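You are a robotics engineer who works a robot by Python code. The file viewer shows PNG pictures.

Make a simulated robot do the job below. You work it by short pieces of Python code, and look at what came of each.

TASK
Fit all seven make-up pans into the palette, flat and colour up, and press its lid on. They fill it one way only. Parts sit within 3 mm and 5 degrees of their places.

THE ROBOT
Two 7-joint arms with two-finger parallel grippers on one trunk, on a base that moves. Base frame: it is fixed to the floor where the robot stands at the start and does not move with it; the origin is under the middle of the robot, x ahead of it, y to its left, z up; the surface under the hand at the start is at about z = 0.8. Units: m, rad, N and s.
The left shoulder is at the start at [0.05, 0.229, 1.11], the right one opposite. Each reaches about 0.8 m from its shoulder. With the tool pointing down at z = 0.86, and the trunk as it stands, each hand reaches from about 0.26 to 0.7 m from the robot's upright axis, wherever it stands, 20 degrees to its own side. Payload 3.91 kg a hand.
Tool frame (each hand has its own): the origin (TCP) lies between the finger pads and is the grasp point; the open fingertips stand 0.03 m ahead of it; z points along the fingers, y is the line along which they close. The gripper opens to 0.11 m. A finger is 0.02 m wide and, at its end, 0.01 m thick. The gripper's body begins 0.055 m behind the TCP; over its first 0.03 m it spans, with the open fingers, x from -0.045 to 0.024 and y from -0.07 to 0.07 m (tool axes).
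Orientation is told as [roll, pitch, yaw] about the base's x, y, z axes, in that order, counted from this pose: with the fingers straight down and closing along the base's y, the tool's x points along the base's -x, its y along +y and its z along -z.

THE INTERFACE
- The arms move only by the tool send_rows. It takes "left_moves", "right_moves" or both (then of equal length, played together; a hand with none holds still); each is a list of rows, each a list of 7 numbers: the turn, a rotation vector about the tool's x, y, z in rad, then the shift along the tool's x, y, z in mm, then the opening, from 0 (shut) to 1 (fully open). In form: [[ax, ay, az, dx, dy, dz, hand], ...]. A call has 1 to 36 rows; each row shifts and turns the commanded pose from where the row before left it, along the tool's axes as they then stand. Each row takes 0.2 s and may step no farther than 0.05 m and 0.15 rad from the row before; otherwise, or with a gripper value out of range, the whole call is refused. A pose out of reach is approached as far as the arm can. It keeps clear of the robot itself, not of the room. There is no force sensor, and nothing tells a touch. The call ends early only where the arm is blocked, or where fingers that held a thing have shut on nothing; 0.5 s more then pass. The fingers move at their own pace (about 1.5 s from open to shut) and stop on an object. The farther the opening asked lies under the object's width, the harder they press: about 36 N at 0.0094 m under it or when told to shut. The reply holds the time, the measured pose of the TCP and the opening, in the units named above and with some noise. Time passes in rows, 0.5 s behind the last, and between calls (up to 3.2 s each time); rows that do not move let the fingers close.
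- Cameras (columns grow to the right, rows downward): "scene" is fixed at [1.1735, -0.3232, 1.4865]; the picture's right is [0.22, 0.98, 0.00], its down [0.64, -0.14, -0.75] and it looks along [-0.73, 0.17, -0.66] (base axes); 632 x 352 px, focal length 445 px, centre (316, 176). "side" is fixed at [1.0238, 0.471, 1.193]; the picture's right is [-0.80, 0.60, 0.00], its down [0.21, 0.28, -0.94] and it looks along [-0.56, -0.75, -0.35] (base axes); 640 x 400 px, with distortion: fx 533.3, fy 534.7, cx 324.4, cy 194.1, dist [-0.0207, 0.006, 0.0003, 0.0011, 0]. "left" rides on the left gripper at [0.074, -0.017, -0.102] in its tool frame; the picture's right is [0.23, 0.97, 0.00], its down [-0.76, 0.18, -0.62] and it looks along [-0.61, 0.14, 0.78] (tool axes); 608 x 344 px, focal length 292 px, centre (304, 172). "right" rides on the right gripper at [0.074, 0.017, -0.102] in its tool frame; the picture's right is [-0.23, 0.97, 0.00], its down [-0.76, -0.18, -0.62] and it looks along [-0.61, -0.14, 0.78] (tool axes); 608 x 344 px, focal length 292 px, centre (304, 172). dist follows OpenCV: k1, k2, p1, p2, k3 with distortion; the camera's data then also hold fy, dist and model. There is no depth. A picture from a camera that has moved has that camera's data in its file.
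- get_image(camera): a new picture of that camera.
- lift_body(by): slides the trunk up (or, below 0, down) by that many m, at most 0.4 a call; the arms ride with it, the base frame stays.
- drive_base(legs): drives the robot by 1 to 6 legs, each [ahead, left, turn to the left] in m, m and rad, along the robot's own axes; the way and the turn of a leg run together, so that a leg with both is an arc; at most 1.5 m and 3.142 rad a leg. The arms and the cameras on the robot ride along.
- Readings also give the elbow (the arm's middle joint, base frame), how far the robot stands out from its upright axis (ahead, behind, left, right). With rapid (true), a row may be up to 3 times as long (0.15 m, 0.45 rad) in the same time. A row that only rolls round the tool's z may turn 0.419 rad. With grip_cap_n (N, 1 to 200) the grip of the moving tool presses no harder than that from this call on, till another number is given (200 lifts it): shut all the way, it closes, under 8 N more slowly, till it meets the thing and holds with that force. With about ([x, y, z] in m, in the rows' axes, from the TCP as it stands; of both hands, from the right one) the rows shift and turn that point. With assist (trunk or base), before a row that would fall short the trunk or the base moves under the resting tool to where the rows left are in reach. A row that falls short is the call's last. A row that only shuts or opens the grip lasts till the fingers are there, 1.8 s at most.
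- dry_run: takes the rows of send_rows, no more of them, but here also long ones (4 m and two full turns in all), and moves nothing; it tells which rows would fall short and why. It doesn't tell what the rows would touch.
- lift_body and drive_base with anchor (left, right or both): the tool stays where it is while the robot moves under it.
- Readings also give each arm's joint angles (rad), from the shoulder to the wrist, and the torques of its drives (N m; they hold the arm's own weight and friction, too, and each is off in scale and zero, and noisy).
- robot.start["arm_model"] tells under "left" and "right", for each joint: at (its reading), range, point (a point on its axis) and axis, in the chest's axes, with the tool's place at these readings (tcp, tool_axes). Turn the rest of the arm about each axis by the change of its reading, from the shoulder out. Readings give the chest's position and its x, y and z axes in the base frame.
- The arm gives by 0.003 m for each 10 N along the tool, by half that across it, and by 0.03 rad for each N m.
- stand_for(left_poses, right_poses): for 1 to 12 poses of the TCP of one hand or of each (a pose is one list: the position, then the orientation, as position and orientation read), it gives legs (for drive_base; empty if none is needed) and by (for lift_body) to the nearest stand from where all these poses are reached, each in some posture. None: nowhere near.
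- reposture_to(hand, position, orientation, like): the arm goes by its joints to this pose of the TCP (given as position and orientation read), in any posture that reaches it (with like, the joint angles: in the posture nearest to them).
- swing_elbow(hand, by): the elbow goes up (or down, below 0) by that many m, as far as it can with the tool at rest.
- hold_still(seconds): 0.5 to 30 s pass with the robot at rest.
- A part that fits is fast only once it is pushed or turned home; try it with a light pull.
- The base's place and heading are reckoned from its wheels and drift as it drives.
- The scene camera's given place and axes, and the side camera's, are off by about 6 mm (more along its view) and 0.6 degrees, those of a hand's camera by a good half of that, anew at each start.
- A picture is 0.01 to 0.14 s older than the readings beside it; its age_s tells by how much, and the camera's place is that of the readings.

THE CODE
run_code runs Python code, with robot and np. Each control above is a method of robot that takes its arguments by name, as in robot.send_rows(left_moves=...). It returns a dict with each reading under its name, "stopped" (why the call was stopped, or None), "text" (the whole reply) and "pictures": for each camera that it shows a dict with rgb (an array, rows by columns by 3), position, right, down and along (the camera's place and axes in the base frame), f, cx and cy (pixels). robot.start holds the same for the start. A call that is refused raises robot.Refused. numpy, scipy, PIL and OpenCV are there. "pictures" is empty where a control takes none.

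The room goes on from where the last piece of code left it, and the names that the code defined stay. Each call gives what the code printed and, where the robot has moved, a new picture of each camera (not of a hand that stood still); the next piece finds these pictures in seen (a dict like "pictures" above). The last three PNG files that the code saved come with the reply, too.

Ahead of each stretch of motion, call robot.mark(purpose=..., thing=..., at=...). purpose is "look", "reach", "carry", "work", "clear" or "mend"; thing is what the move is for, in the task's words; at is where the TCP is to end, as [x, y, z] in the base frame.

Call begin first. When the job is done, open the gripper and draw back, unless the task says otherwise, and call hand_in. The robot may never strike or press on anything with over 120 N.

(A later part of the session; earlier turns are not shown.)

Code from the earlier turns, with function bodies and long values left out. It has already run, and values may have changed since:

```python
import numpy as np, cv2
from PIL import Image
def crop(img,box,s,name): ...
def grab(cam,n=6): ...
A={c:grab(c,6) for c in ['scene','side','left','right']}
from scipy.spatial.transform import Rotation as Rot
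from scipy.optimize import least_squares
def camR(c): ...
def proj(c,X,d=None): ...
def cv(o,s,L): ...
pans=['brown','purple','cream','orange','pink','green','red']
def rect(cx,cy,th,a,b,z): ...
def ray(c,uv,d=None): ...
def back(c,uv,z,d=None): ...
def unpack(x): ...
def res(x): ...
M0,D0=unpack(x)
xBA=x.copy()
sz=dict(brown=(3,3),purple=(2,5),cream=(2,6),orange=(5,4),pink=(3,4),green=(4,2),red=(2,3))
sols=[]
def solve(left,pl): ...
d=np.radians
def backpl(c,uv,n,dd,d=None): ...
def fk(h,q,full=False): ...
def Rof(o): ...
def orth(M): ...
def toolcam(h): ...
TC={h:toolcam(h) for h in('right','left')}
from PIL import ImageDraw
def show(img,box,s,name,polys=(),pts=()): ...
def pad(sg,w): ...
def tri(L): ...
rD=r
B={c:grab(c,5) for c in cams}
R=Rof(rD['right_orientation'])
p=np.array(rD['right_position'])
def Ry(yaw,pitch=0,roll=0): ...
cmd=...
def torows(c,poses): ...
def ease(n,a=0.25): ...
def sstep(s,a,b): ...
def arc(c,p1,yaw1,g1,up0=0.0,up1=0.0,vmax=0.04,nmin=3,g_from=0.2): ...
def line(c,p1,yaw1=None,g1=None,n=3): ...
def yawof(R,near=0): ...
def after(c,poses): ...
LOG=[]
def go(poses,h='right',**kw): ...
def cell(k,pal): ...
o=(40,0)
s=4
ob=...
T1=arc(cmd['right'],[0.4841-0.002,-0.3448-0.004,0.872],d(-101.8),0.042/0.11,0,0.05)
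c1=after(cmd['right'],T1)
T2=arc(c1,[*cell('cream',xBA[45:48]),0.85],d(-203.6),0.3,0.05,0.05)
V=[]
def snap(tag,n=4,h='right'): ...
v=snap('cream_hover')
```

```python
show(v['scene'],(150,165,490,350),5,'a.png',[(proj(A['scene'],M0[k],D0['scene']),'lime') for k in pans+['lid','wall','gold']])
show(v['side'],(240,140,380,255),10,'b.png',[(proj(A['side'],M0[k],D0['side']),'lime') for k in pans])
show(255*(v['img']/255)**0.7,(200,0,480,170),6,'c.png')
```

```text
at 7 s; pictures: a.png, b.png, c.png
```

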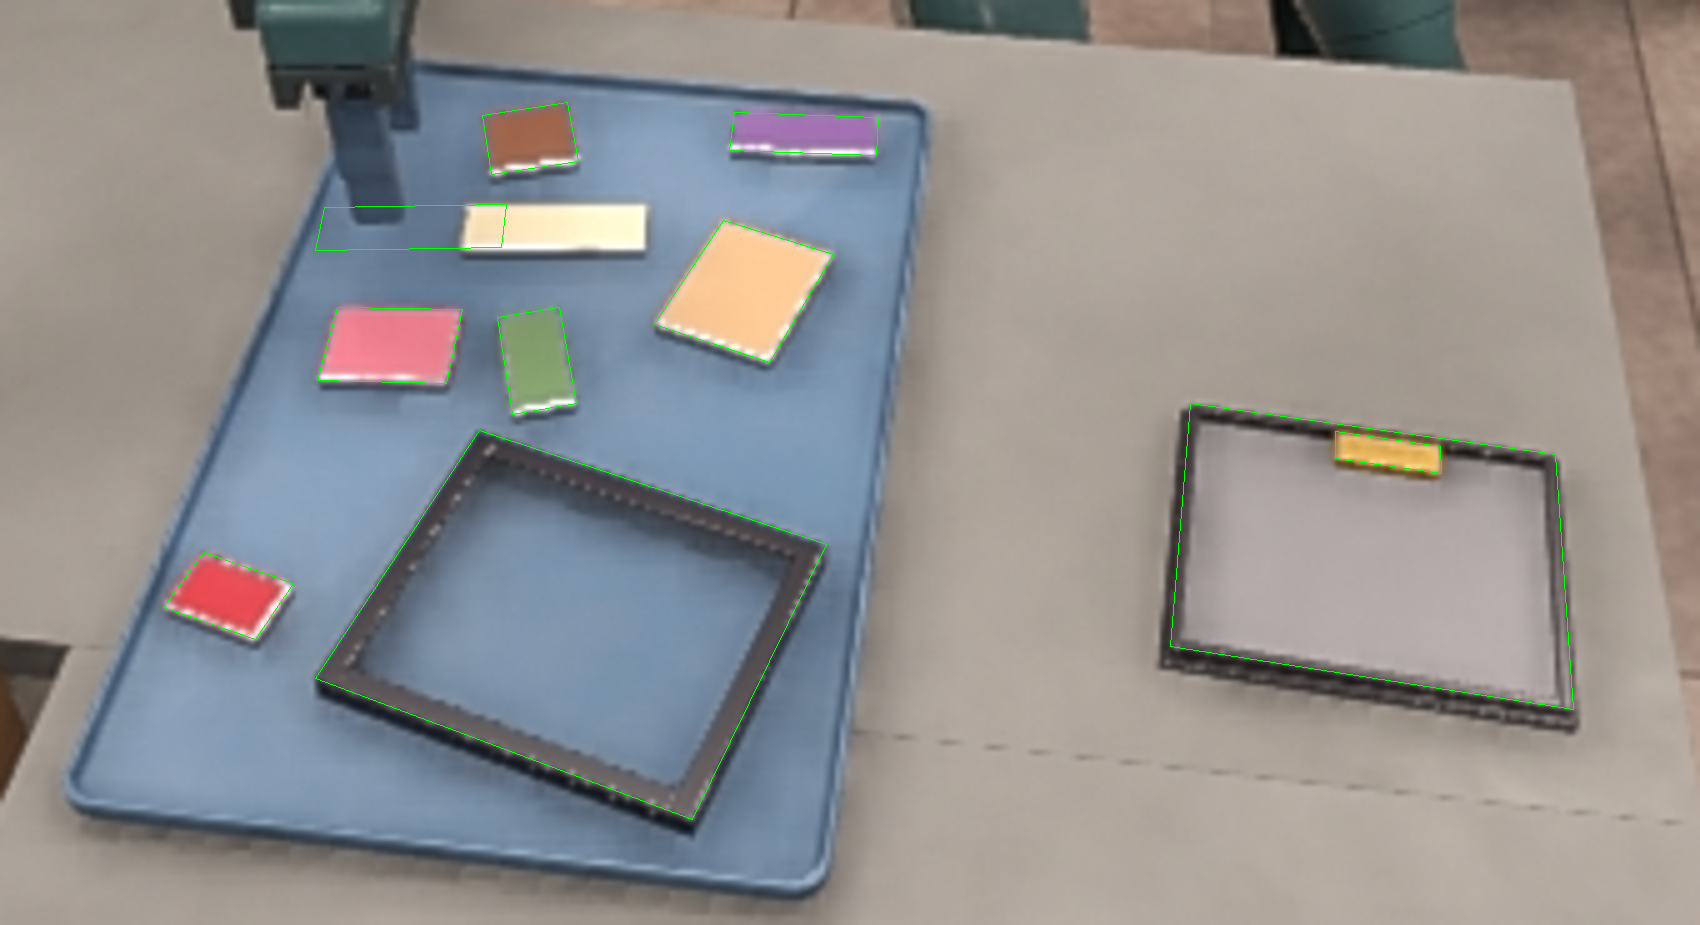

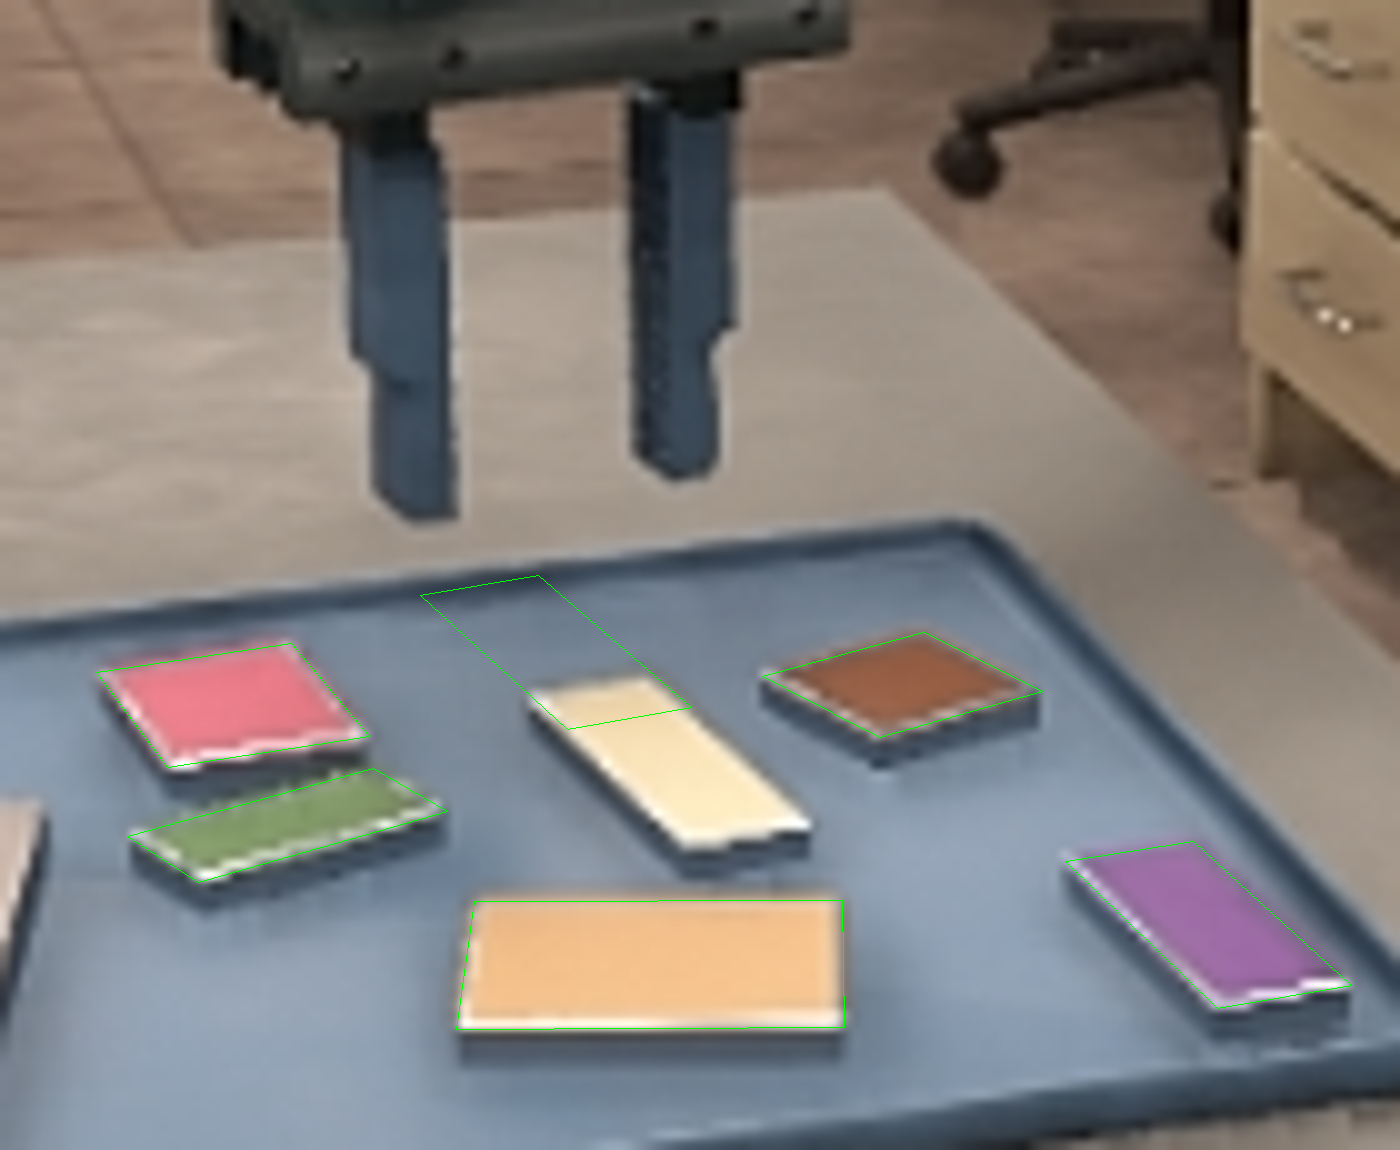

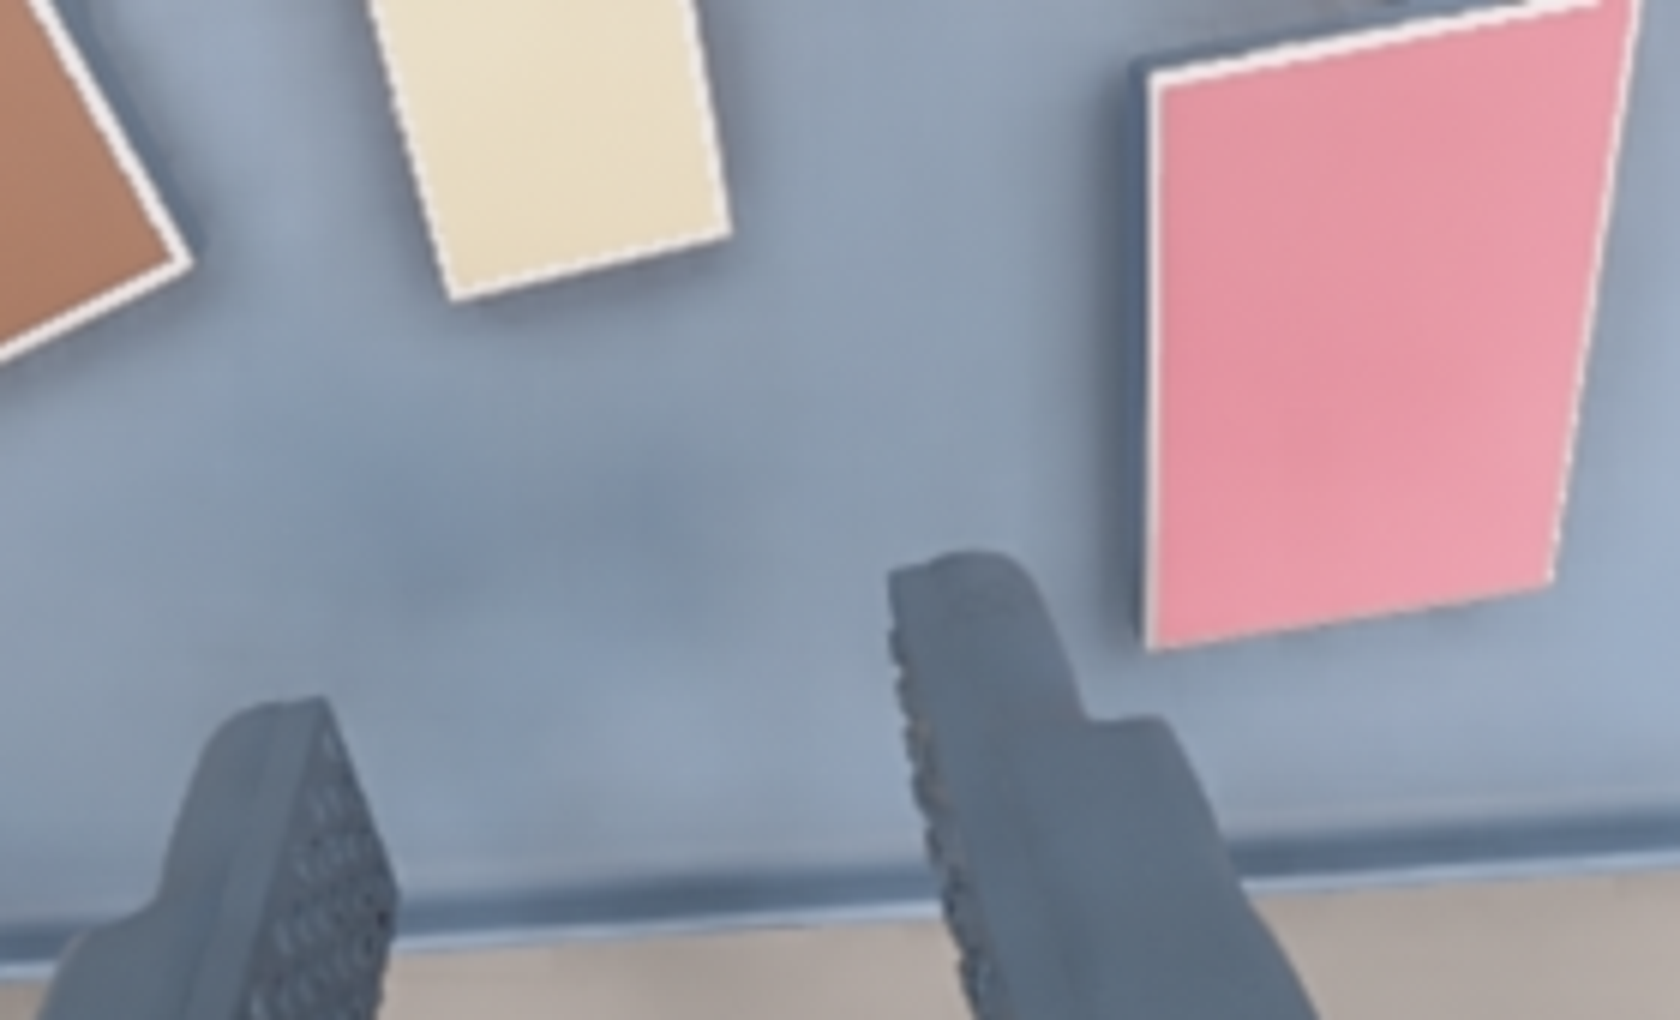

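```python
FO=[(0.1101,-1,1,(190.0,130.4)),(0.1101,-1,-1,(206.7,160.4)),(0.1101,1,1,(423.5,79.0)),(0.1101,1,-1,(422.8,117.3)),
    (0.0431,-1,1,(254.5,116.0)),(0.0431,-1,-1,(266.8,148.8)),(0.0431,1,1,(347.8,95.5))]
def rf(x):
    r=[]
    for w,sy,sx,uv in FO:
        X=np.array([x[0]+sx*x[3],x[1]+sy*(w/2+x[4]),x[2]]); r+=list((proj(TC['right'],X,np.r_[0,0,0,x[5:8]])[0]-uv)/0.3)
    return np.r_[r,x[5:8]/0.004]
S=least_squares(rf,[0,0,0.03,0.01,0,0,0,0],x_scale=0.001);print((S.x*1000).round(2),S.fun.round(1));print(np.sqrt(np.diag(np.linalg.inv(S.jac.T@S.jac)))*1000)
Xc=back(A['scene'],cv((150,165),5,[(465,205),(648,205),(646,249),(461,252)]),0.8105,D0['scene']);print(Xc,Xc.mean(0))
Xc=back(A['side'],cv((240,140),10,[(648,678),(812,825),(688,848),(526,694)]),0.8105,D0['side']);print(Xc,Xc.mean(0))
def handcam(p,R,h='right'):
    t=TC[h];M=camR(t)@R.T
    return dict(position=p+R@t['position'],right=M[0],down=M[1],along=M[2],f=t['f'],cx=304.,cy=172.)
hc=handcam(cmd['right']['p'],cmd['right']['R'])
print(hc['position'],v['cam']['position'])
for z in (0.8105,0.8135):
    X=back(hc,cv((200,0),6,[(1145,652),(1148,73),(1555,582)]),z);print(X-M0['pink'][[0,1,3]],np.linalg.norm(X[1]-X[0]),np.linalg.norm(X[2]-X[0]))
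    X=back(hc,cv((200,0),6,[(452,303),(734,234)]),z);print(X,np.linalg.norm(X[1]-X[0]))
    X=back(hc,cv((0,0),3,[(518,220),(697,132)]),z);print(X-M0['brown'][[0,3]],np.linalg.norm(X[1]-X[0]))
```

```text
[ 5.64  1.51 23.82  9.59  0.85 -0.44  0.42 -3.59] [ 0.  -0.9  0.2  0.8  0.2  0.2  0.  -0.1 -0.2  0.2 -0.1 -0.7 -0.1  0.5
 -0.1  0.1 -0.9]
[0.54585455 0.4931058  0.50861883 0.07165374 0.15139846 3.83250475
 3.11744677 1.38182604]
[[ 0.47593668 -0.32143771  0.8105    ]
 [ 0.49376498 -0.24475682  0.8105    ]
 [ 0.51942317 -0.24989225  0.8105    ]
 [ 0.50352455 -0.32599685  0.8105    ]] [ 0.49816235 -0.28552091  0.8105    ]
[[ 0.47767325 -0.32108558  0.8105    ]
 [ 0.49474724 -0.24465042  0.8105    ]
 [ 0.51861375 -0.24985077  0.8105    ]
 [ 0.50107387 -0.32858181  0.8105    ]] [ 0.49802703 -0.28604215  0.8105    ]
[ 0.51387345 -0.27984025  0.974     ] [ 0.5143 -0.2807  0.9726]
[[4.65809924e-03 3.31000978e-03 9.28458736e-06]
 [5.05680714e-03 5.02066534e-03 9.28458736e-06]
 [5.37555669e-03 3.65137568e-03 9.28458736e-06]] 0.053264501416487024 0.03991411791517167
[[ 0.48027043 -0.31570424  0.8105    ]
 [ 0.50542076 -0.32097395  0.8105    ]] 0.02569647004690953
[[1.25671866e-03 5.37693574e-03 9.28458736e-06]
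 [1.51427960e-03 4.95857346e-03 9.28458736e-06]] 0.03929424769847758
[[0.00439929 0.0050631  0.00300928]
 [0.00455083 0.0058282  0.00300928]
 [0.00440603 0.00558122 0.00300928]] 0.052287171115267074 0.03918174877911344
[[ 0.480887   -0.31504619  0.8135    ]
 [ 0.50557585 -0.32021921  0.8135    ]] 0.02522497518366352
[[0.00294481 0.00578818 0.00300928]
 [0.00248159 0.00538706 0.00300928]] 0.0385732523278634
at 7 s; pictures: none, as the robot has not moved
```

```python
TCn={h:toolcam(h) for h in('right','left')}
TC['right']['position']=np.array([0.0684,0.0155,-0.0958])
robot.mark(purpose="reach",thing="cream make-up pan",at=[0.4985,-0.285,0.838])
r=go(arc(cmd['right'],[0.4987,-0.2848,0.850],d(-101.9),0.036/0.11,0,0.015,vmax=0.025))
v=snap('cream_hover2')
show(v['img'],(200,0,480,230),5,'a.png')
show(v['side'],(270,170,350,245),12,'b.png')
```

```text
t 8.1 stopped None rows 6 
 cmd [ 0.4987 -0.2848  0.85  ] -101.9 g mm 36.0 
 err mm [ 0.3 -0.3 -0.4] rot mrad [2.4 1.5 3.5] width 0.0378 
 q [0.403, 1.916, -0.904, 2.037, -1.47, 1.012, -0.935] tau [3.7, 9.74, 5.22, -1.15, -0.13, -0.04, 0.04] chest [0.1204, 0.1343, 1.1099]
at 8 s; pictures: scene, right, side, a.png, b.png
```

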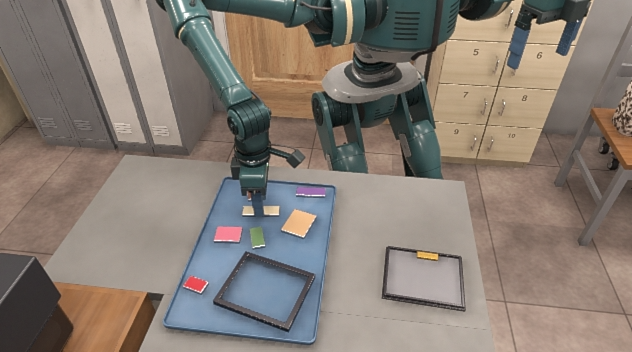

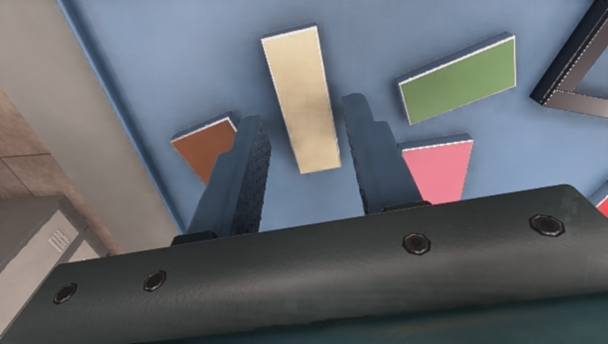

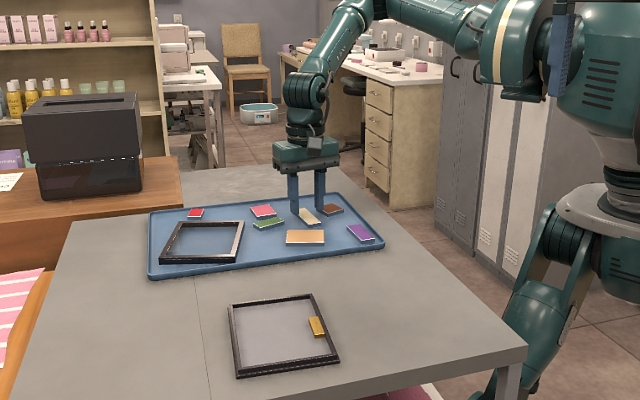

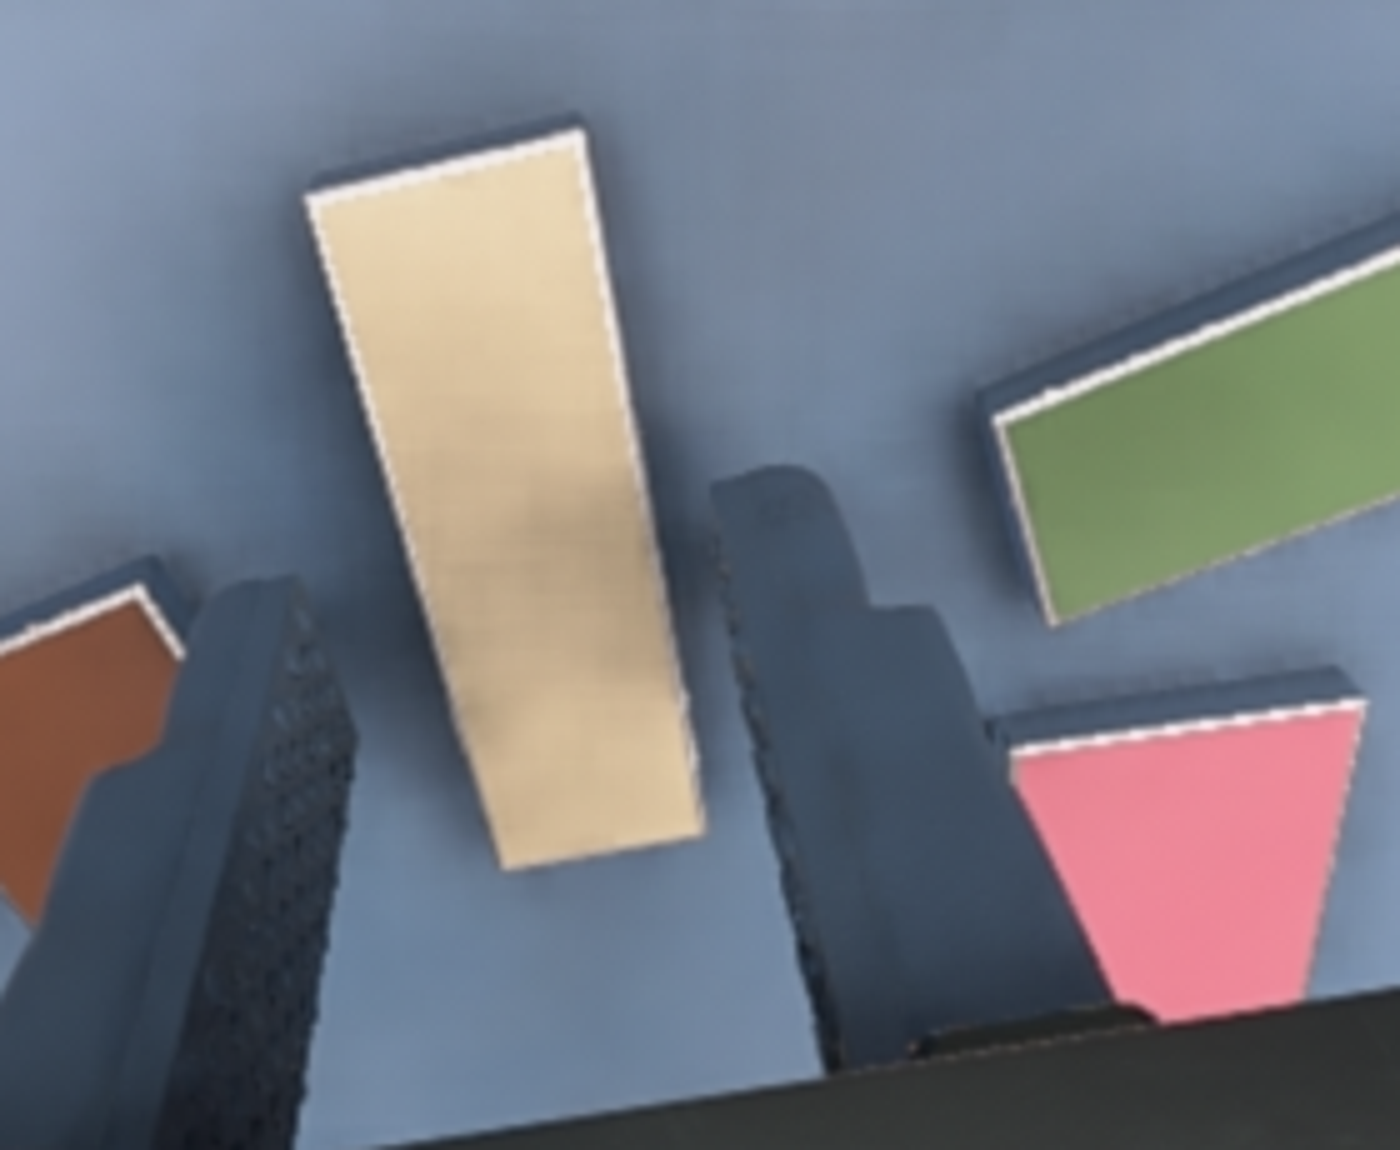

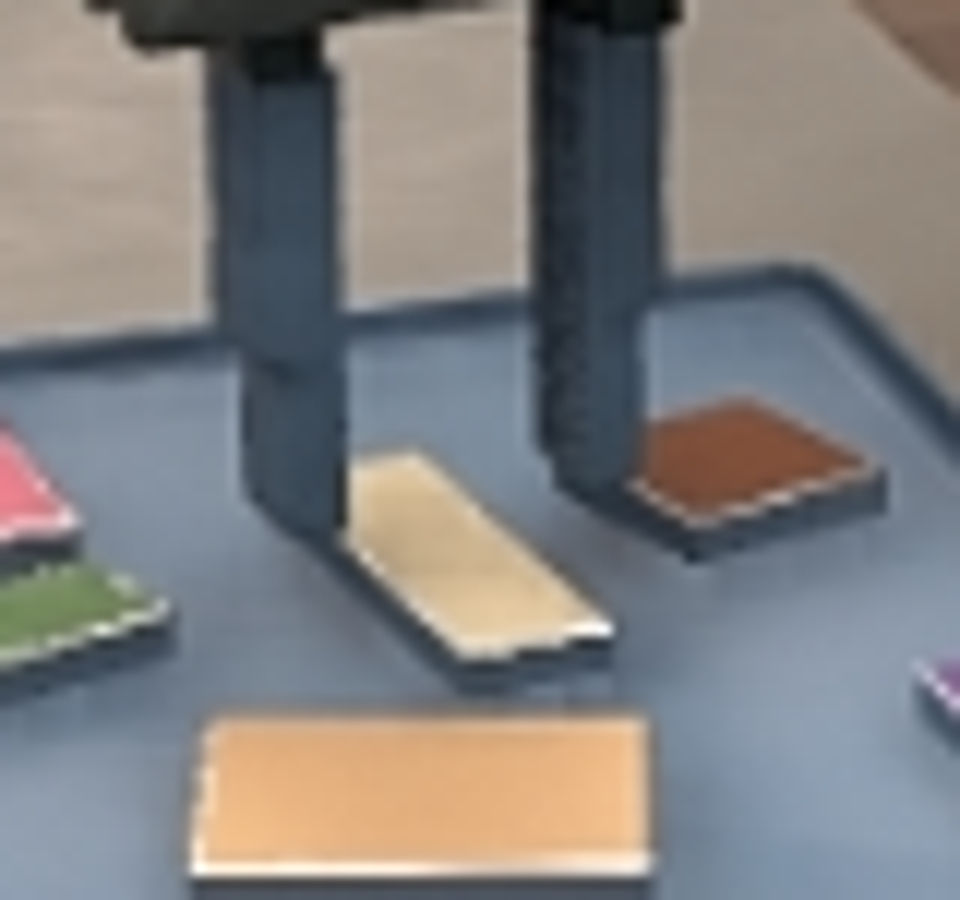

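```python
from scipy.ndimage import map_coordinates, gaussian_filter1d
def prof(img,a,b,half=5,t0=0.1,t1=0.9,step=0.125):
    a=np.array(a);b=np.array(b);L=np.linalg.norm(b-a);t=(b-a)/L;n=np.array([t[1],-t[0]])
    ss=np.linspace(t0,t1,max(3,int(L*(t1-t0)*2)));oo=np.arange(-half,half+1e-6,step)
    Q=a+ss[:,None,None]*(b-a)+oo[None,:,None]*n
    I=np.stack([map_coordinates(img[...,k],[Q[...,1]-0.5,Q[...,0]-0.5],order=1,mode='nearest') for k in range(3)],-1)
    return oo,I.mean(0),n
import matplotlib; matplotlib.use('Agg')
import matplotlib.pyplot as plt
Q={'cream':cv((200,0),5,[(304,196),(584,127),(706,833),(503,871)]),'green':[(398.3,83.4),(515,35.5),(515.7,86),(410.5,125.7)]}
fig,ax=plt.subplots(2,4,figsize=(18,9))
for i,k in enumerate(Q):
    for j in range(4):
        oo,I,n=prof(v['img'],Q[k][j],Q[k][(j+1)%4],8)
        for ch,col in enumerate('rgb'): ax[i,j].plot(oo,I[:,ch],col)
        ax[i,j].plot(oo,I@[.299,.587,.114],'k');ax[i,j].grid()
plt.tight_layout();plt.savefig('a.png',dpi=80)
```

```text
Traceback (most recent call last):
  File "code16", line 9, in <module>
    import matplotlib; matplotlib.use('Agg')
    ^^^^^^^^^^^^^^^^^
ModuleNotFoundError: No module named 'matplotlib'
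at 8 s; pictures: none, as the robot has not moved
```

```python
def plots(L,name,nc=4,W=400,H=300):
    nr=(len(L)+nc-1)//nc;im=Image.new('RGB',(nc*W,nr*H),'white');dr=ImageDraw.Draw(im)
    for i,(lab,oo,I) in enumerate(L):
        x0=(i%nc)*W;y0=(i//nc)*H;fx=lambda o:x0+10+(o-oo[0])/(oo[-1]-oo[0])*(W-20)
        for o in range(int(np.ceil(oo[0])),int(np.floor(oo[-1]))+1):
            dr.line([(fx(o),y0+15),(fx(o),y0+H-20)],fill='#888' if o==0 else '#ddd');dr.text((fx(o)-4,y0+H-18),str(o),fill='black')
        for val,col in [(I[:,0],'red'),(I[:,1],'green'),(I[:,2],'blue'),(I@[.299,.587,.114],'black')]:
            dr.line([(fx(o),y0+H-20-u/255*(H-40)) for o,u in zip(oo,val)],fill=col)
        dr.text((x0+12,y0+2),lab,fill='black')
    im.save(name)
Q={'cream':cv((200,0),5,[(304,196),(584,127),(706,833),(503,871)]),'green':[(398.3,83.4),(515,35.5),(515.7,86),(410.5,125.7)]}
L=[]
for k in Q:
    for j in range(4):
        oo,I,n=prof(v['img'],Q[k][j],Q[k][(j+1)%4],8);L.append((k+str(j),oo,I))
plots(L,'a.png')
show(v['img'],(385,0,608,135),8,'b.png')
show(255*(v['img']/255)**0.6,(235,80,375,165),12,'c.png')
```

```text
at 8 s; pictures: a.png, b.png, c.png
```

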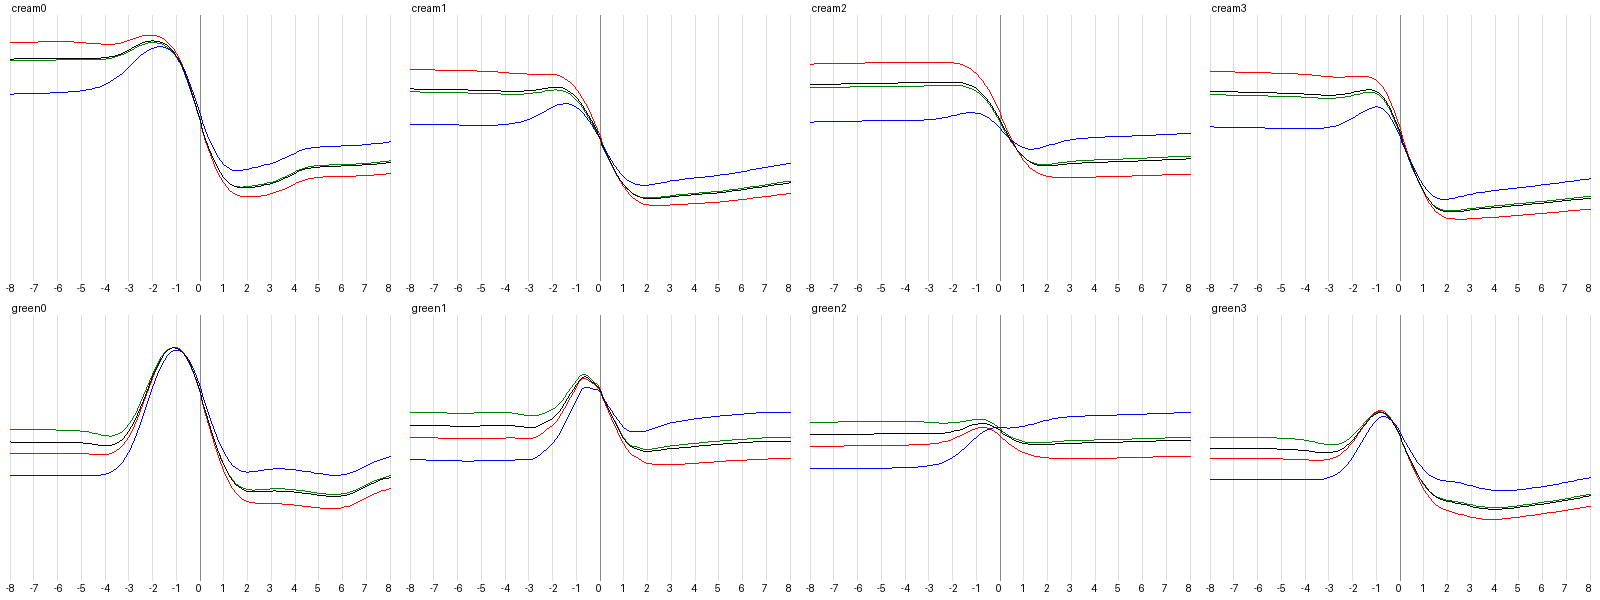

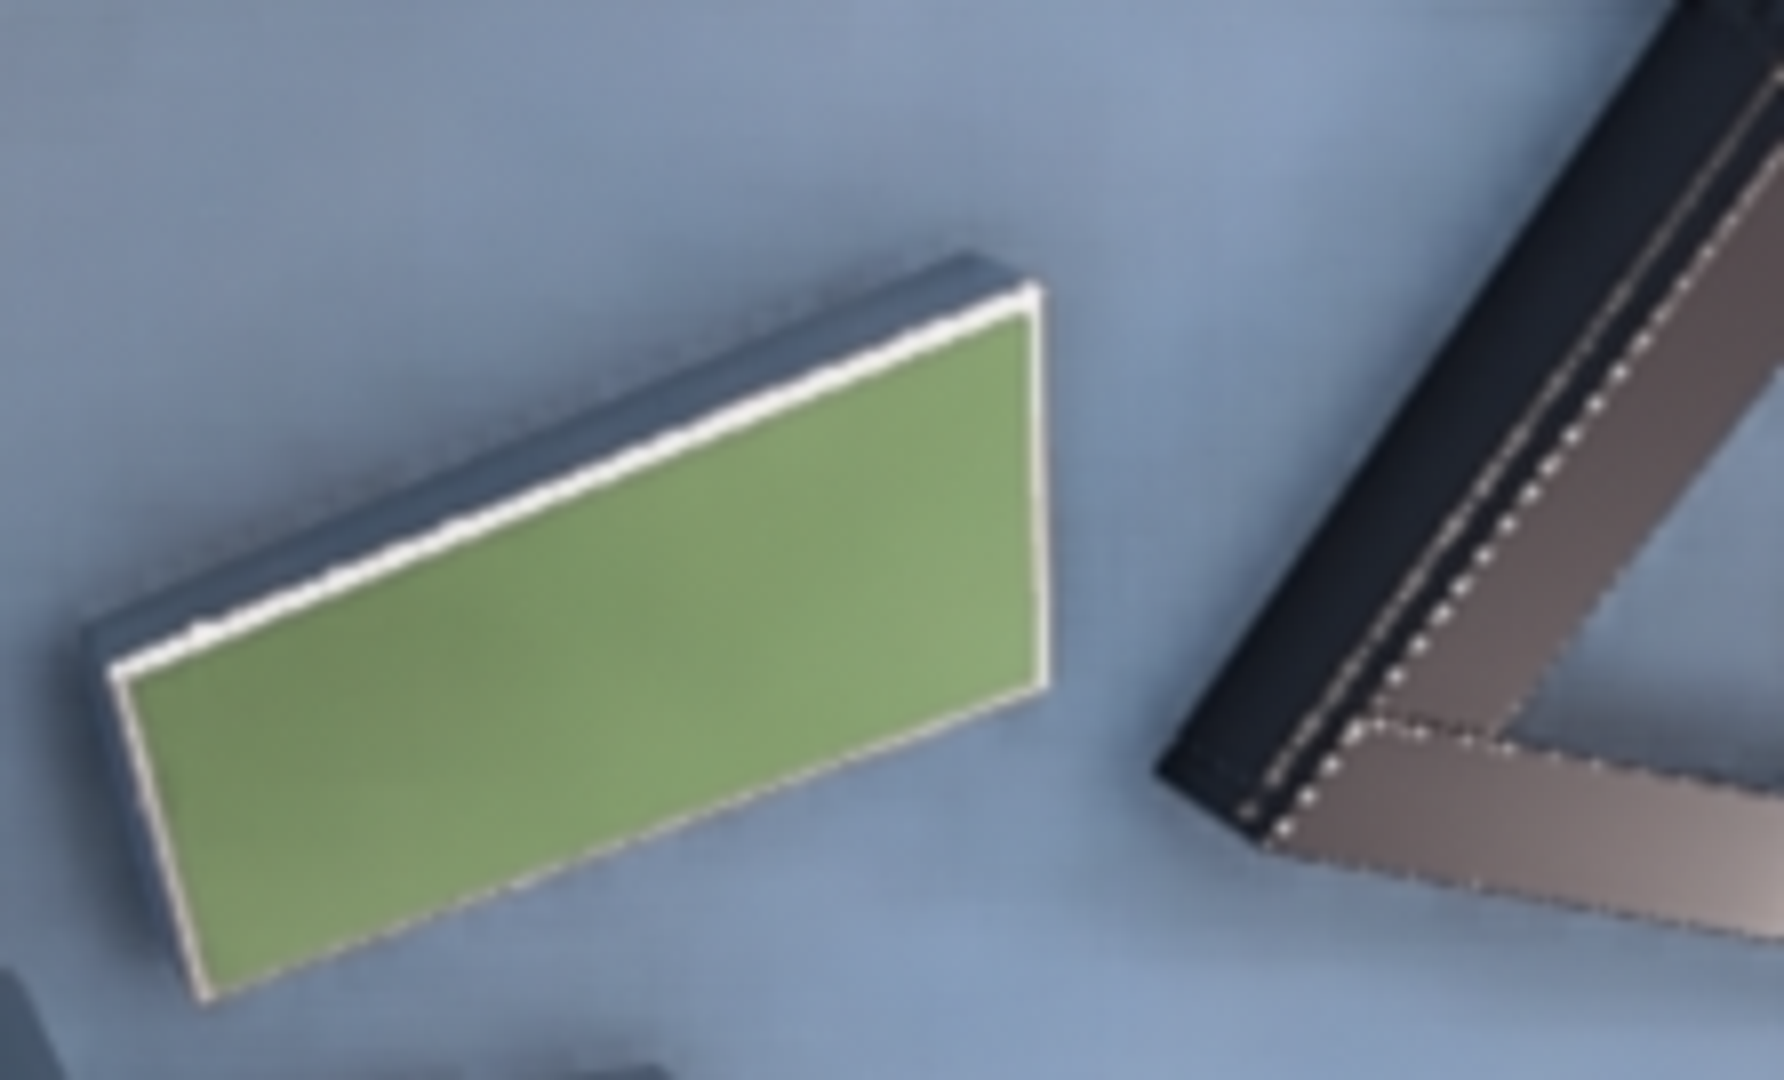

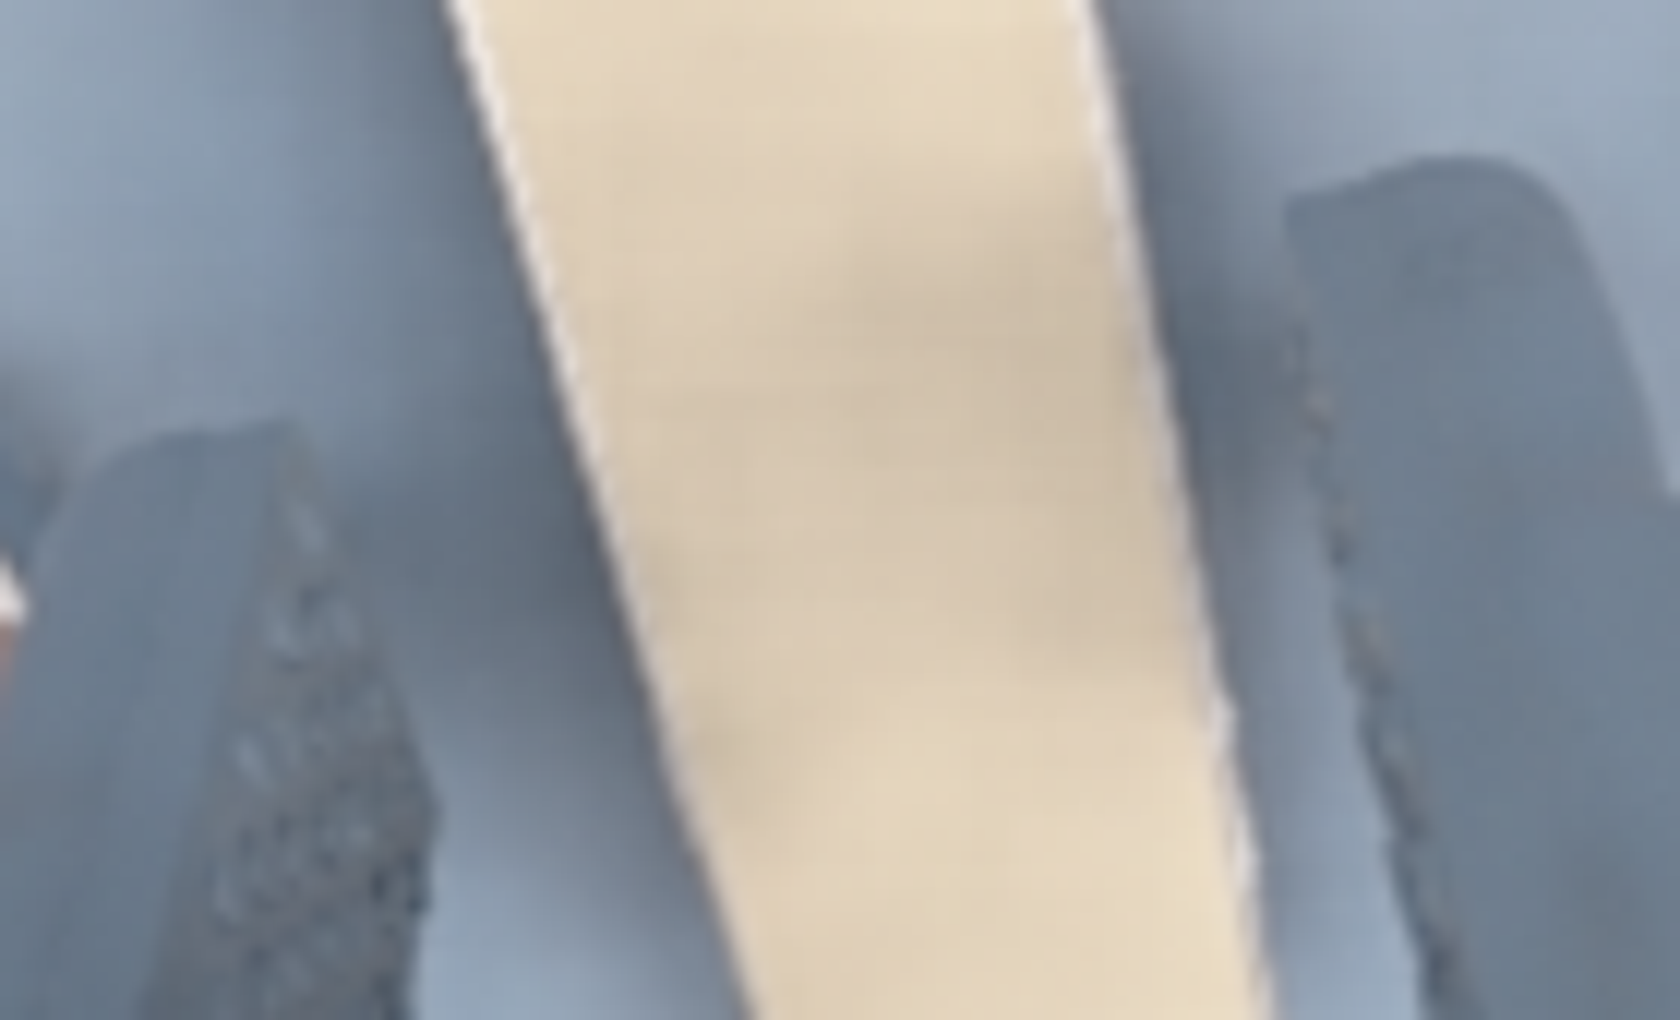

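```python
def fingermask(w,h='right',grow=3):
    m=np.zeros((344,608),np.uint8)
    for sg in(-1,1):
        for (z0,z1,t) in((0.03,-0.002,0.0105),(0.002,-0.045,0.0155)):
            X=np.array([[sx*0.0102,sg*(w/2+e),z] for sx in(-1,1) for e in(0,t+0.001) for z in(z0,z1)])
            cv2.fillConvexPoly(m,cv2.convexHull(np.round(proj(TC[h],X)-0.5).astype(np.int32)),1)
    cv2.fillPoly(m,[np.array([(0,343),(55,255),(570,178),(607,200),(607,343)] if h=='right' else [(0,240),(55,192),(535,258),(607,343),(0,343)],np.int32)],1)
    return cv2.dilate(m,np.ones((2*grow+1,2*grow+1),np.uint8))
def edgeobs(img,uv,mask=None,seg=12,half=3.5,wt=(0.6,0.4,0),sign=-1,minc=12,edges=(0,1,2,3),closed=True,end=2.0):
    """uv: projected polygon. gives (edge index, point, contrast); sign=-1: darker outside"""
    out=[];uv=np.array(uv);cen=uv.mean(0);H,W=img.shape[:2]
    for j in edges:
        a,b=uv[j],uv[(j+1)%len(uv)];L=np.linalg.norm(b-a)
        if L<2*end+3 or L>3000: continue
        ns=max(1,int(round((L-2*end)/seg)));ts=np.linspace(end/L,1-end/L,ns+1)
        for t0,t1 in zip(ts[:-1],ts[1:]):
            ok=True
            for t in(t0,(t0+t1)/2,t1):
                q=a+t*(b-a)
                if not(3<q[0]<W-3 and 3<q[1]<H-3) or (mask is not None and mask[int(q[1]),int(q[0])]): ok=False
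            if not ok: continue
            oo,I,n=prof(img,a,b,half+1.5,t0,t1);m=a+(t0+t1)/2*(b-a)
            if n@(m-cen)<0: n=-n;I=I[::-1]
            val=wt(I) if callable(wt) else I@np.array(wt)
            g=sign*gaussian_filter1d(val,4,order=1)*8;g[np.abs(oo)>half]=-1e9;i=np.argmax(g)
            if g[i]<minc or g[i-1]<-1e8 or g[i+1]<-1e8: continue
            o_=oo[i]+0.125*0.5*(g[i-1]-g[i+1])/(g[i-1]-2*g[i]+g[i+1])
            out.append((j,m+o_*n,g[i]))
    return out
def edgeres(uv,ob):
    if not ob: return np.zeros(0)
    J=np.array([o[0] for o in ob]);Q=np.array([o[1] for o in ob]);a=uv[J];b=uv[(J+1)%len(uv)];t=(b-a);t/=np.linalg.norm(t,axis=1)[:,None]
    n=np.stack([t[:,1],-t[:,0]],1);n*=np.sign((n*((a+b)/2-uv.mean(0))).sum(1))[:,None]
    return ((Q-a)*n).sum(1)
FO=FO[:7]+[(0.0378,-1,1,(235+293/12,80+416/12)),(0.0378,-1,-1,(235+441/12,80+805/12)),(0.0378,1,1,(235+1281/12,80+198/12))]
names=pans+['cream2'];sz['cream2']=sz['cream']
views=[dict(k='scene',img=A['scene']['rgb'],objs=pans),dict(k='side',img=A['side']['rgb'],objs=pans),dict(k='left',img=A['left']['rgb'],objs=pans),
 dict(k='scene',img=V[0]['scene'],objs=['cream2']),dict(k='side',img=V[0]['side'],objs=['cream2']),
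 dict(k='h',img=A['right']['rgb'],objs=pans[:6],p=np.array([0.347,-0.3398,1.0467]),R=Ry(0),w=0.11,dr=0),
 dict(k='h',img=B['right']['rgb'],objs=pans,p=np.array([0.5325,-0.1245,1.0470]),R=Ry(0.2155),w=0.11,dr=1)]
for vv in V: views.append(dict(k='h',img=vv['img'],objs=['brown','cream2','pink','green'],p=vv['cmd']['p'],R=Rof(vv['read']['right_orientation']),w=vv['read']['right_gripper_width'],dr=1))
class Par:
    def __init__(s): s.i={};s.x=[];s.sig=[]
    def add(s,k,val,sig):
        val=np.atleast_1d(val);s.i[k]=slice(len(s.x),len(s.x)+len(val));s.x+=list(val);s.sig+=list(np.broadcast_to(sig,len(val)))
    def get(s,x): return {k:x[i] for k,i in s.i.items()}
pa=Par()
for i,k in enumerate(pans): pa.add(k,xBA[5*i:5*i+3],[.02,.02,.2])
pa.add('cream2',[0.4981,-0.2858,d(-11.9)],[.02,.02,.2]);pa.add('unit',0.013,0.001);pa.add('gap',0.0006,0.002);pa.add('z',0.8105,0.01)
pa.add('he',[0.0684,0.0155,-0.0958,0,0,0],[.01]*3+[.005]*3);pa.add('f',0,0.0001);pa.add('drift',[0,0,0],[.004,.004,.005]);pa.add('fing',[0.0096,0.0009],0.001);pa.add('b',[0.2]*4,0.3)
for k in('scene','side','left'): pa.add(k,np.zeros(6),[.004,.004,.012,.007,.007,.007])
for i,w in enumerate(views):
    if w['k']=='h': pa.add(i,np.zeros(6),[.0006]*3+[.0012]*3)
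def hecam(he,fs=0,h='right'):
    t=TCn[h];M=Rot.from_rotvec(he[3:]).as_matrix()@camR(t)
    return dict(position=np.array(he[:3]),right=M[0],down=M[1],along=M[2],f=292.1*(1+fs),cx=304.,cy=172.)
def vproj(q,i,X):
    w=views[i]
    if w['k']!='h': return proj(A[w['k']],X,q[w['k']])
    if w['dr']:
        c0=np.array([0.12,0.13,0]);X=Rot.from_rotvec([0,0,q['drift'][2]]).apply(X-c0)+c0+[q['drift'][0],q['drift'][1],0]
    R=Rot.from_rotvec(q[i][3:]).as_matrix()@w['R']
    return proj(hecam(q['he'],q['f'][0]),(X-w['p']-q[i][:3])@R)
def prect(q,k): return rect(*q[k],sz[k][0]*q['unit'][0]-q['gap'][0],sz[k][1]*q['unit'][0]-q['gap'][0],q['z'][0])
bi={'scene':0,'side':1,'left':2,'h':3}
def resBA(x,split=False):
    q=pa.get(x);r={}
    for (i,k),ob in EO.items(): r[i,k]=(edgeres(vproj(q,i,prect(q,k)),ob)-q['b'][bi[views[i]['k']]])/(0.25 if views[i]['k']=='h' else 0.35)
    r['f']=((proj(hecam(q['he'],q['f'][0]),[[sx*q['fing'][0],sy*(w/2+q['fing'][1]),0.03] for w,sy,sx,_ in FO])-[o[3] for o in FO])/0.2).ravel()
    r['p']=(x-pa.x)/pa.sig
    return r if split else np.concatenate(list(r.values()))
x=np.array(pa.x)
for k in('scene','side','left'): x[pa.i[k]]=D0[k]
for it,half in enumerate((6,3,2)):
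    q=pa.get(x);EO={}
    for i,w in enumerate(views):
        m=fingermask(w['w']) if w['k']=='h' else None
        for k in w['objs']:
            ob=edgeobs(w['img'],vproj(q,i,prect(q,k)),m,half=half if w['k']=='h' else 1.5,seg=15)
            if ob: EO[i,k]=ob
    S=least_squares(resBA,x,x_scale=np.minimum(pa.sig,0.01),loss='soft_l1',max_nfev=25);x=S.x
sd=pa.get(np.sqrt(np.diag(np.linalg.inv(S.jac.T@S.jac))));q=pa.get(x)
for k in q: print(k,(q[k]*1000).round(2),'+-',(sd[k]*1000).round(2))
print({k:(len(r_),round(float(np.sqrt(np.mean(r_**2))),1)) for k,r_ in resBA(x,True).items()})
xB=x.copy();qB=q
```

```text
brown [ 443.66 -286.66  -27.09] +- [0.89 0.75 4.31]
purple [ 468.52 -167.79 -280.83] +- [ 1.    0.98 13.94]
cream [ 487.   -341.98 -203.57] +- [0.97 0.82 7.64]
orange [ 553.37 -211.84 -632.79] +- [1.14 0.82 4.87]
pink [ 551.15 -355.64 -260.78] +- [1.13 0.82 3.24]
green [ 572.04 -300.24   -1.2 ] +- [1.17 0.81 3.91]
red [ 658.41 -422.43 -594.11] +- [ 1.44  1.07 44.71]
cream2 [ 500.85 -283.04 -218.1 ] +- [1.01 0.77 2.79]
unit [12.98] +- [0.05]
gap [1.61] +- [0.13]
z [810.5] +- [0.82]
he [ 67.79  15.64 -96.08  -4.14   2.07  -3.  ] +- [0.27 0.24 0.28 1.83 1.45 0.96]
f [-0.] +- [0.1]
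drift [-1.29 -1.41  1.13] +- [1.25 1.09 1.9 ]
fing [9.59 0.84] +- [0.06 0.09]
b [291.23 296.62 561.6  611.66] +- [85.06 78.41 96.33 74.96]
scene [ 3.36 -0.58  5.21 -0.24 -4.31 -2.07] +- [4.25 3.17 4.   3.25 4.48 2.98]
side [ 0.23 -0.99  4.8  -0.91  2.25 -1.71] +- [3.05 2.62 4.69 2.62 3.17 2.25]
left [ 1.01  0.17  6.69 -0.82 -2.54  1.43] +- [1.97 2.35 2.77 4.74 4.87 2.94]
5 [-0.03 -0.12  0.05  0.18 -0.2  -0.07] +- [0.59 0.6  0.52 1.17 1.17 1.13]
6 [-0.17 -0.1   0.05  0.06  0.23 -0.08] +- [0.51 0.47 0.52 1.08 1.17 1.06]
7 [ 0.6   0.18 -0.23 -0.27 -0.84 -0.76] +- [0.5  0.43 0.42 1.2  1.44 1.13]
8 [-0.25 -0.04  0.11  0.65  0.92  0.4 ] +- [0.48 0.39 0.44 1.39 1.47 1.04]
{(0, 'brown'): (1, 0.4), (0, 'purple'): (3, 0.7), (0, 'cream'): (6, 0.6), (0, 'orange'): (4, 0.3), (0, 'pink'): (4, 0.5), (0, 'green'): (3, 0.8), (0, 'red'): (4, 1.0), (1, 'brown'): (2, 0.2), (1, 'purple'): (2, 0.2), (1, 'cream'): (4, 0.3), (1, 'orange'): (6, 0.5), (1, 'pink'): (4, 0.2), (1, 'green'): (3, 0.5), (1, 'red'): (4, 0.7), (2, 'purple'): (7, 0.6), (2, 'cream'): (3, 0.7), (2, 'orange'): (9, 0.3), (2, 'pink'): (4, 0.3), (2, 'green'): (6, 0.5), (3, 'cream2'): (6, 0.7), (4, 'cream2'): (4, 0.4), (5, 'brown'): (8, 0.7), (5, 'purple'): (1, 0.1), (5, 'cream'): (9, 0.8), (5, 'orange'): (6, 0.4), (5, 'pink'): (6, 0.6), (5, 'green'): (4, 0.5), (6, 'orange'): (13, 0.2), (6, 'pink'): (10, 0.6), (6, 'green'): (8, 0.5), (6, 'red'): (6, 0.9), (7, 'brown'): (11, 0.3), (7, 'cream2'): (8, 0.8), (7, 'pink'): (19, 0.4), (8, 'brown'): (4, 0.2), (8, 'cream2'): (23, 0.8), (8, 'pink'): (6, 0.8), (8, 'green'): (20, 0.9), 'f': (20, 1.0), 'p': (85, 0.4)}
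at 8 s; pictures: none, as the robot has not moved
```

```python
TC['right']=hecam(qB['he'])
def dr(X,q=qB):
    c0=np.array([0.12,0.13,0]);return Rot.from_rotvec([0,0,q['drift'][2]]).apply(X-c0)+c0+[q['drift'][0],q['drift'][1],0]
POS={k:np.r_[dr(np.r_[qB[k][:2],0])[:2],qB[k][2]+qB['drift'][2]] for k in names};POS['cream']=POS.pop('cream2')
for k,e in(('green',1),('pink',1),('brown',1),('cream2',1)):
    X=prect(qB,k);out=[]
    ob=edgeobs(V[1]['img'],vproj(qB,8,X-[0,0,0.006]),fingermask(0.0378),half=2,sign=1,minc=2,edges=(e,))
    for t in(0.005,0.006,0.007): out.append(edgeres(vproj(qB,8,X-[0,0,t]),ob).mean().round(2))
    print(k,len(ob),out)
print(POS)
X=(dr(prect(qB,'cream2'))-views[8]['p']-qB[8][:3])@(Rot.from_rotvec(qB[8][3:]).as_matrix()@views[8]['R']);print((X*1000).round(2),X.mean(0)*1000)
```

```text
green 10 [np.float64(2.57), np.float64(1.64), np.float64(0.72)]
pink 4 [np.float64(2.52), np.float64(1.5), np.float64(0.49)]
brown 5 [np.float64(1.88), np.float64(1.25), np.float64(0.63)]
cream2 4 [np.float64(1.93), np.float64(1.43), np.float64(0.95)]
{'brown': array([ 0.44283826, -0.28770072, -0.02595724]), 'purple': array([ 0.46757156, -0.16880618, -0.27969906]), 'cream': array([ 0.50002944, -0.28401211, -0.2169705 ]), 'orange': array([ 0.55246333, -0.21275638, -0.63166415]), 'pink': array([ 0.55041127, -0.35655706, -0.25964931]), 'green': array([ 5.71241691e-01, -3.01139395e-01, -7.40832984e-05]), 'red': array([ 0.6577418 , -0.42323254, -0.59297603])}
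[[-36.93 -11.17  39.55]
 [ 39.32 -10.17  39.74]
 [ 39.    14.18  39.66]
 [-37.25  13.17  39.48]] [ 1.03606475  1.50209831 39.60697184]
at 8 s; pictures: none, as the robot has not moved
```

```python
pl=[]
for k in('green','pink','cream2'):
    X=prect(qB,k);pl+=[(vproj(qB,8,X),'red'),(vproj(qB,8,X-[0,0,0.0075]),'yellow')]
show(255*(V[1]['img']/255)**0.7,(385,20,525,160),9,'a.png',pl)
show(255*(B['left']['rgb']/255)**0.6,(0,0,155,130),10,'b.png')
sd_=np.mean([A['side']['rgb'],B['side']['rgb'],V[0]['side'],V[1]['side']],0)
show(255*(sd_/255)**0.6,(220,285,350,385),12,'c.png')
```

```text
at 8 s; pictures: a.png, b.png, c.png
```

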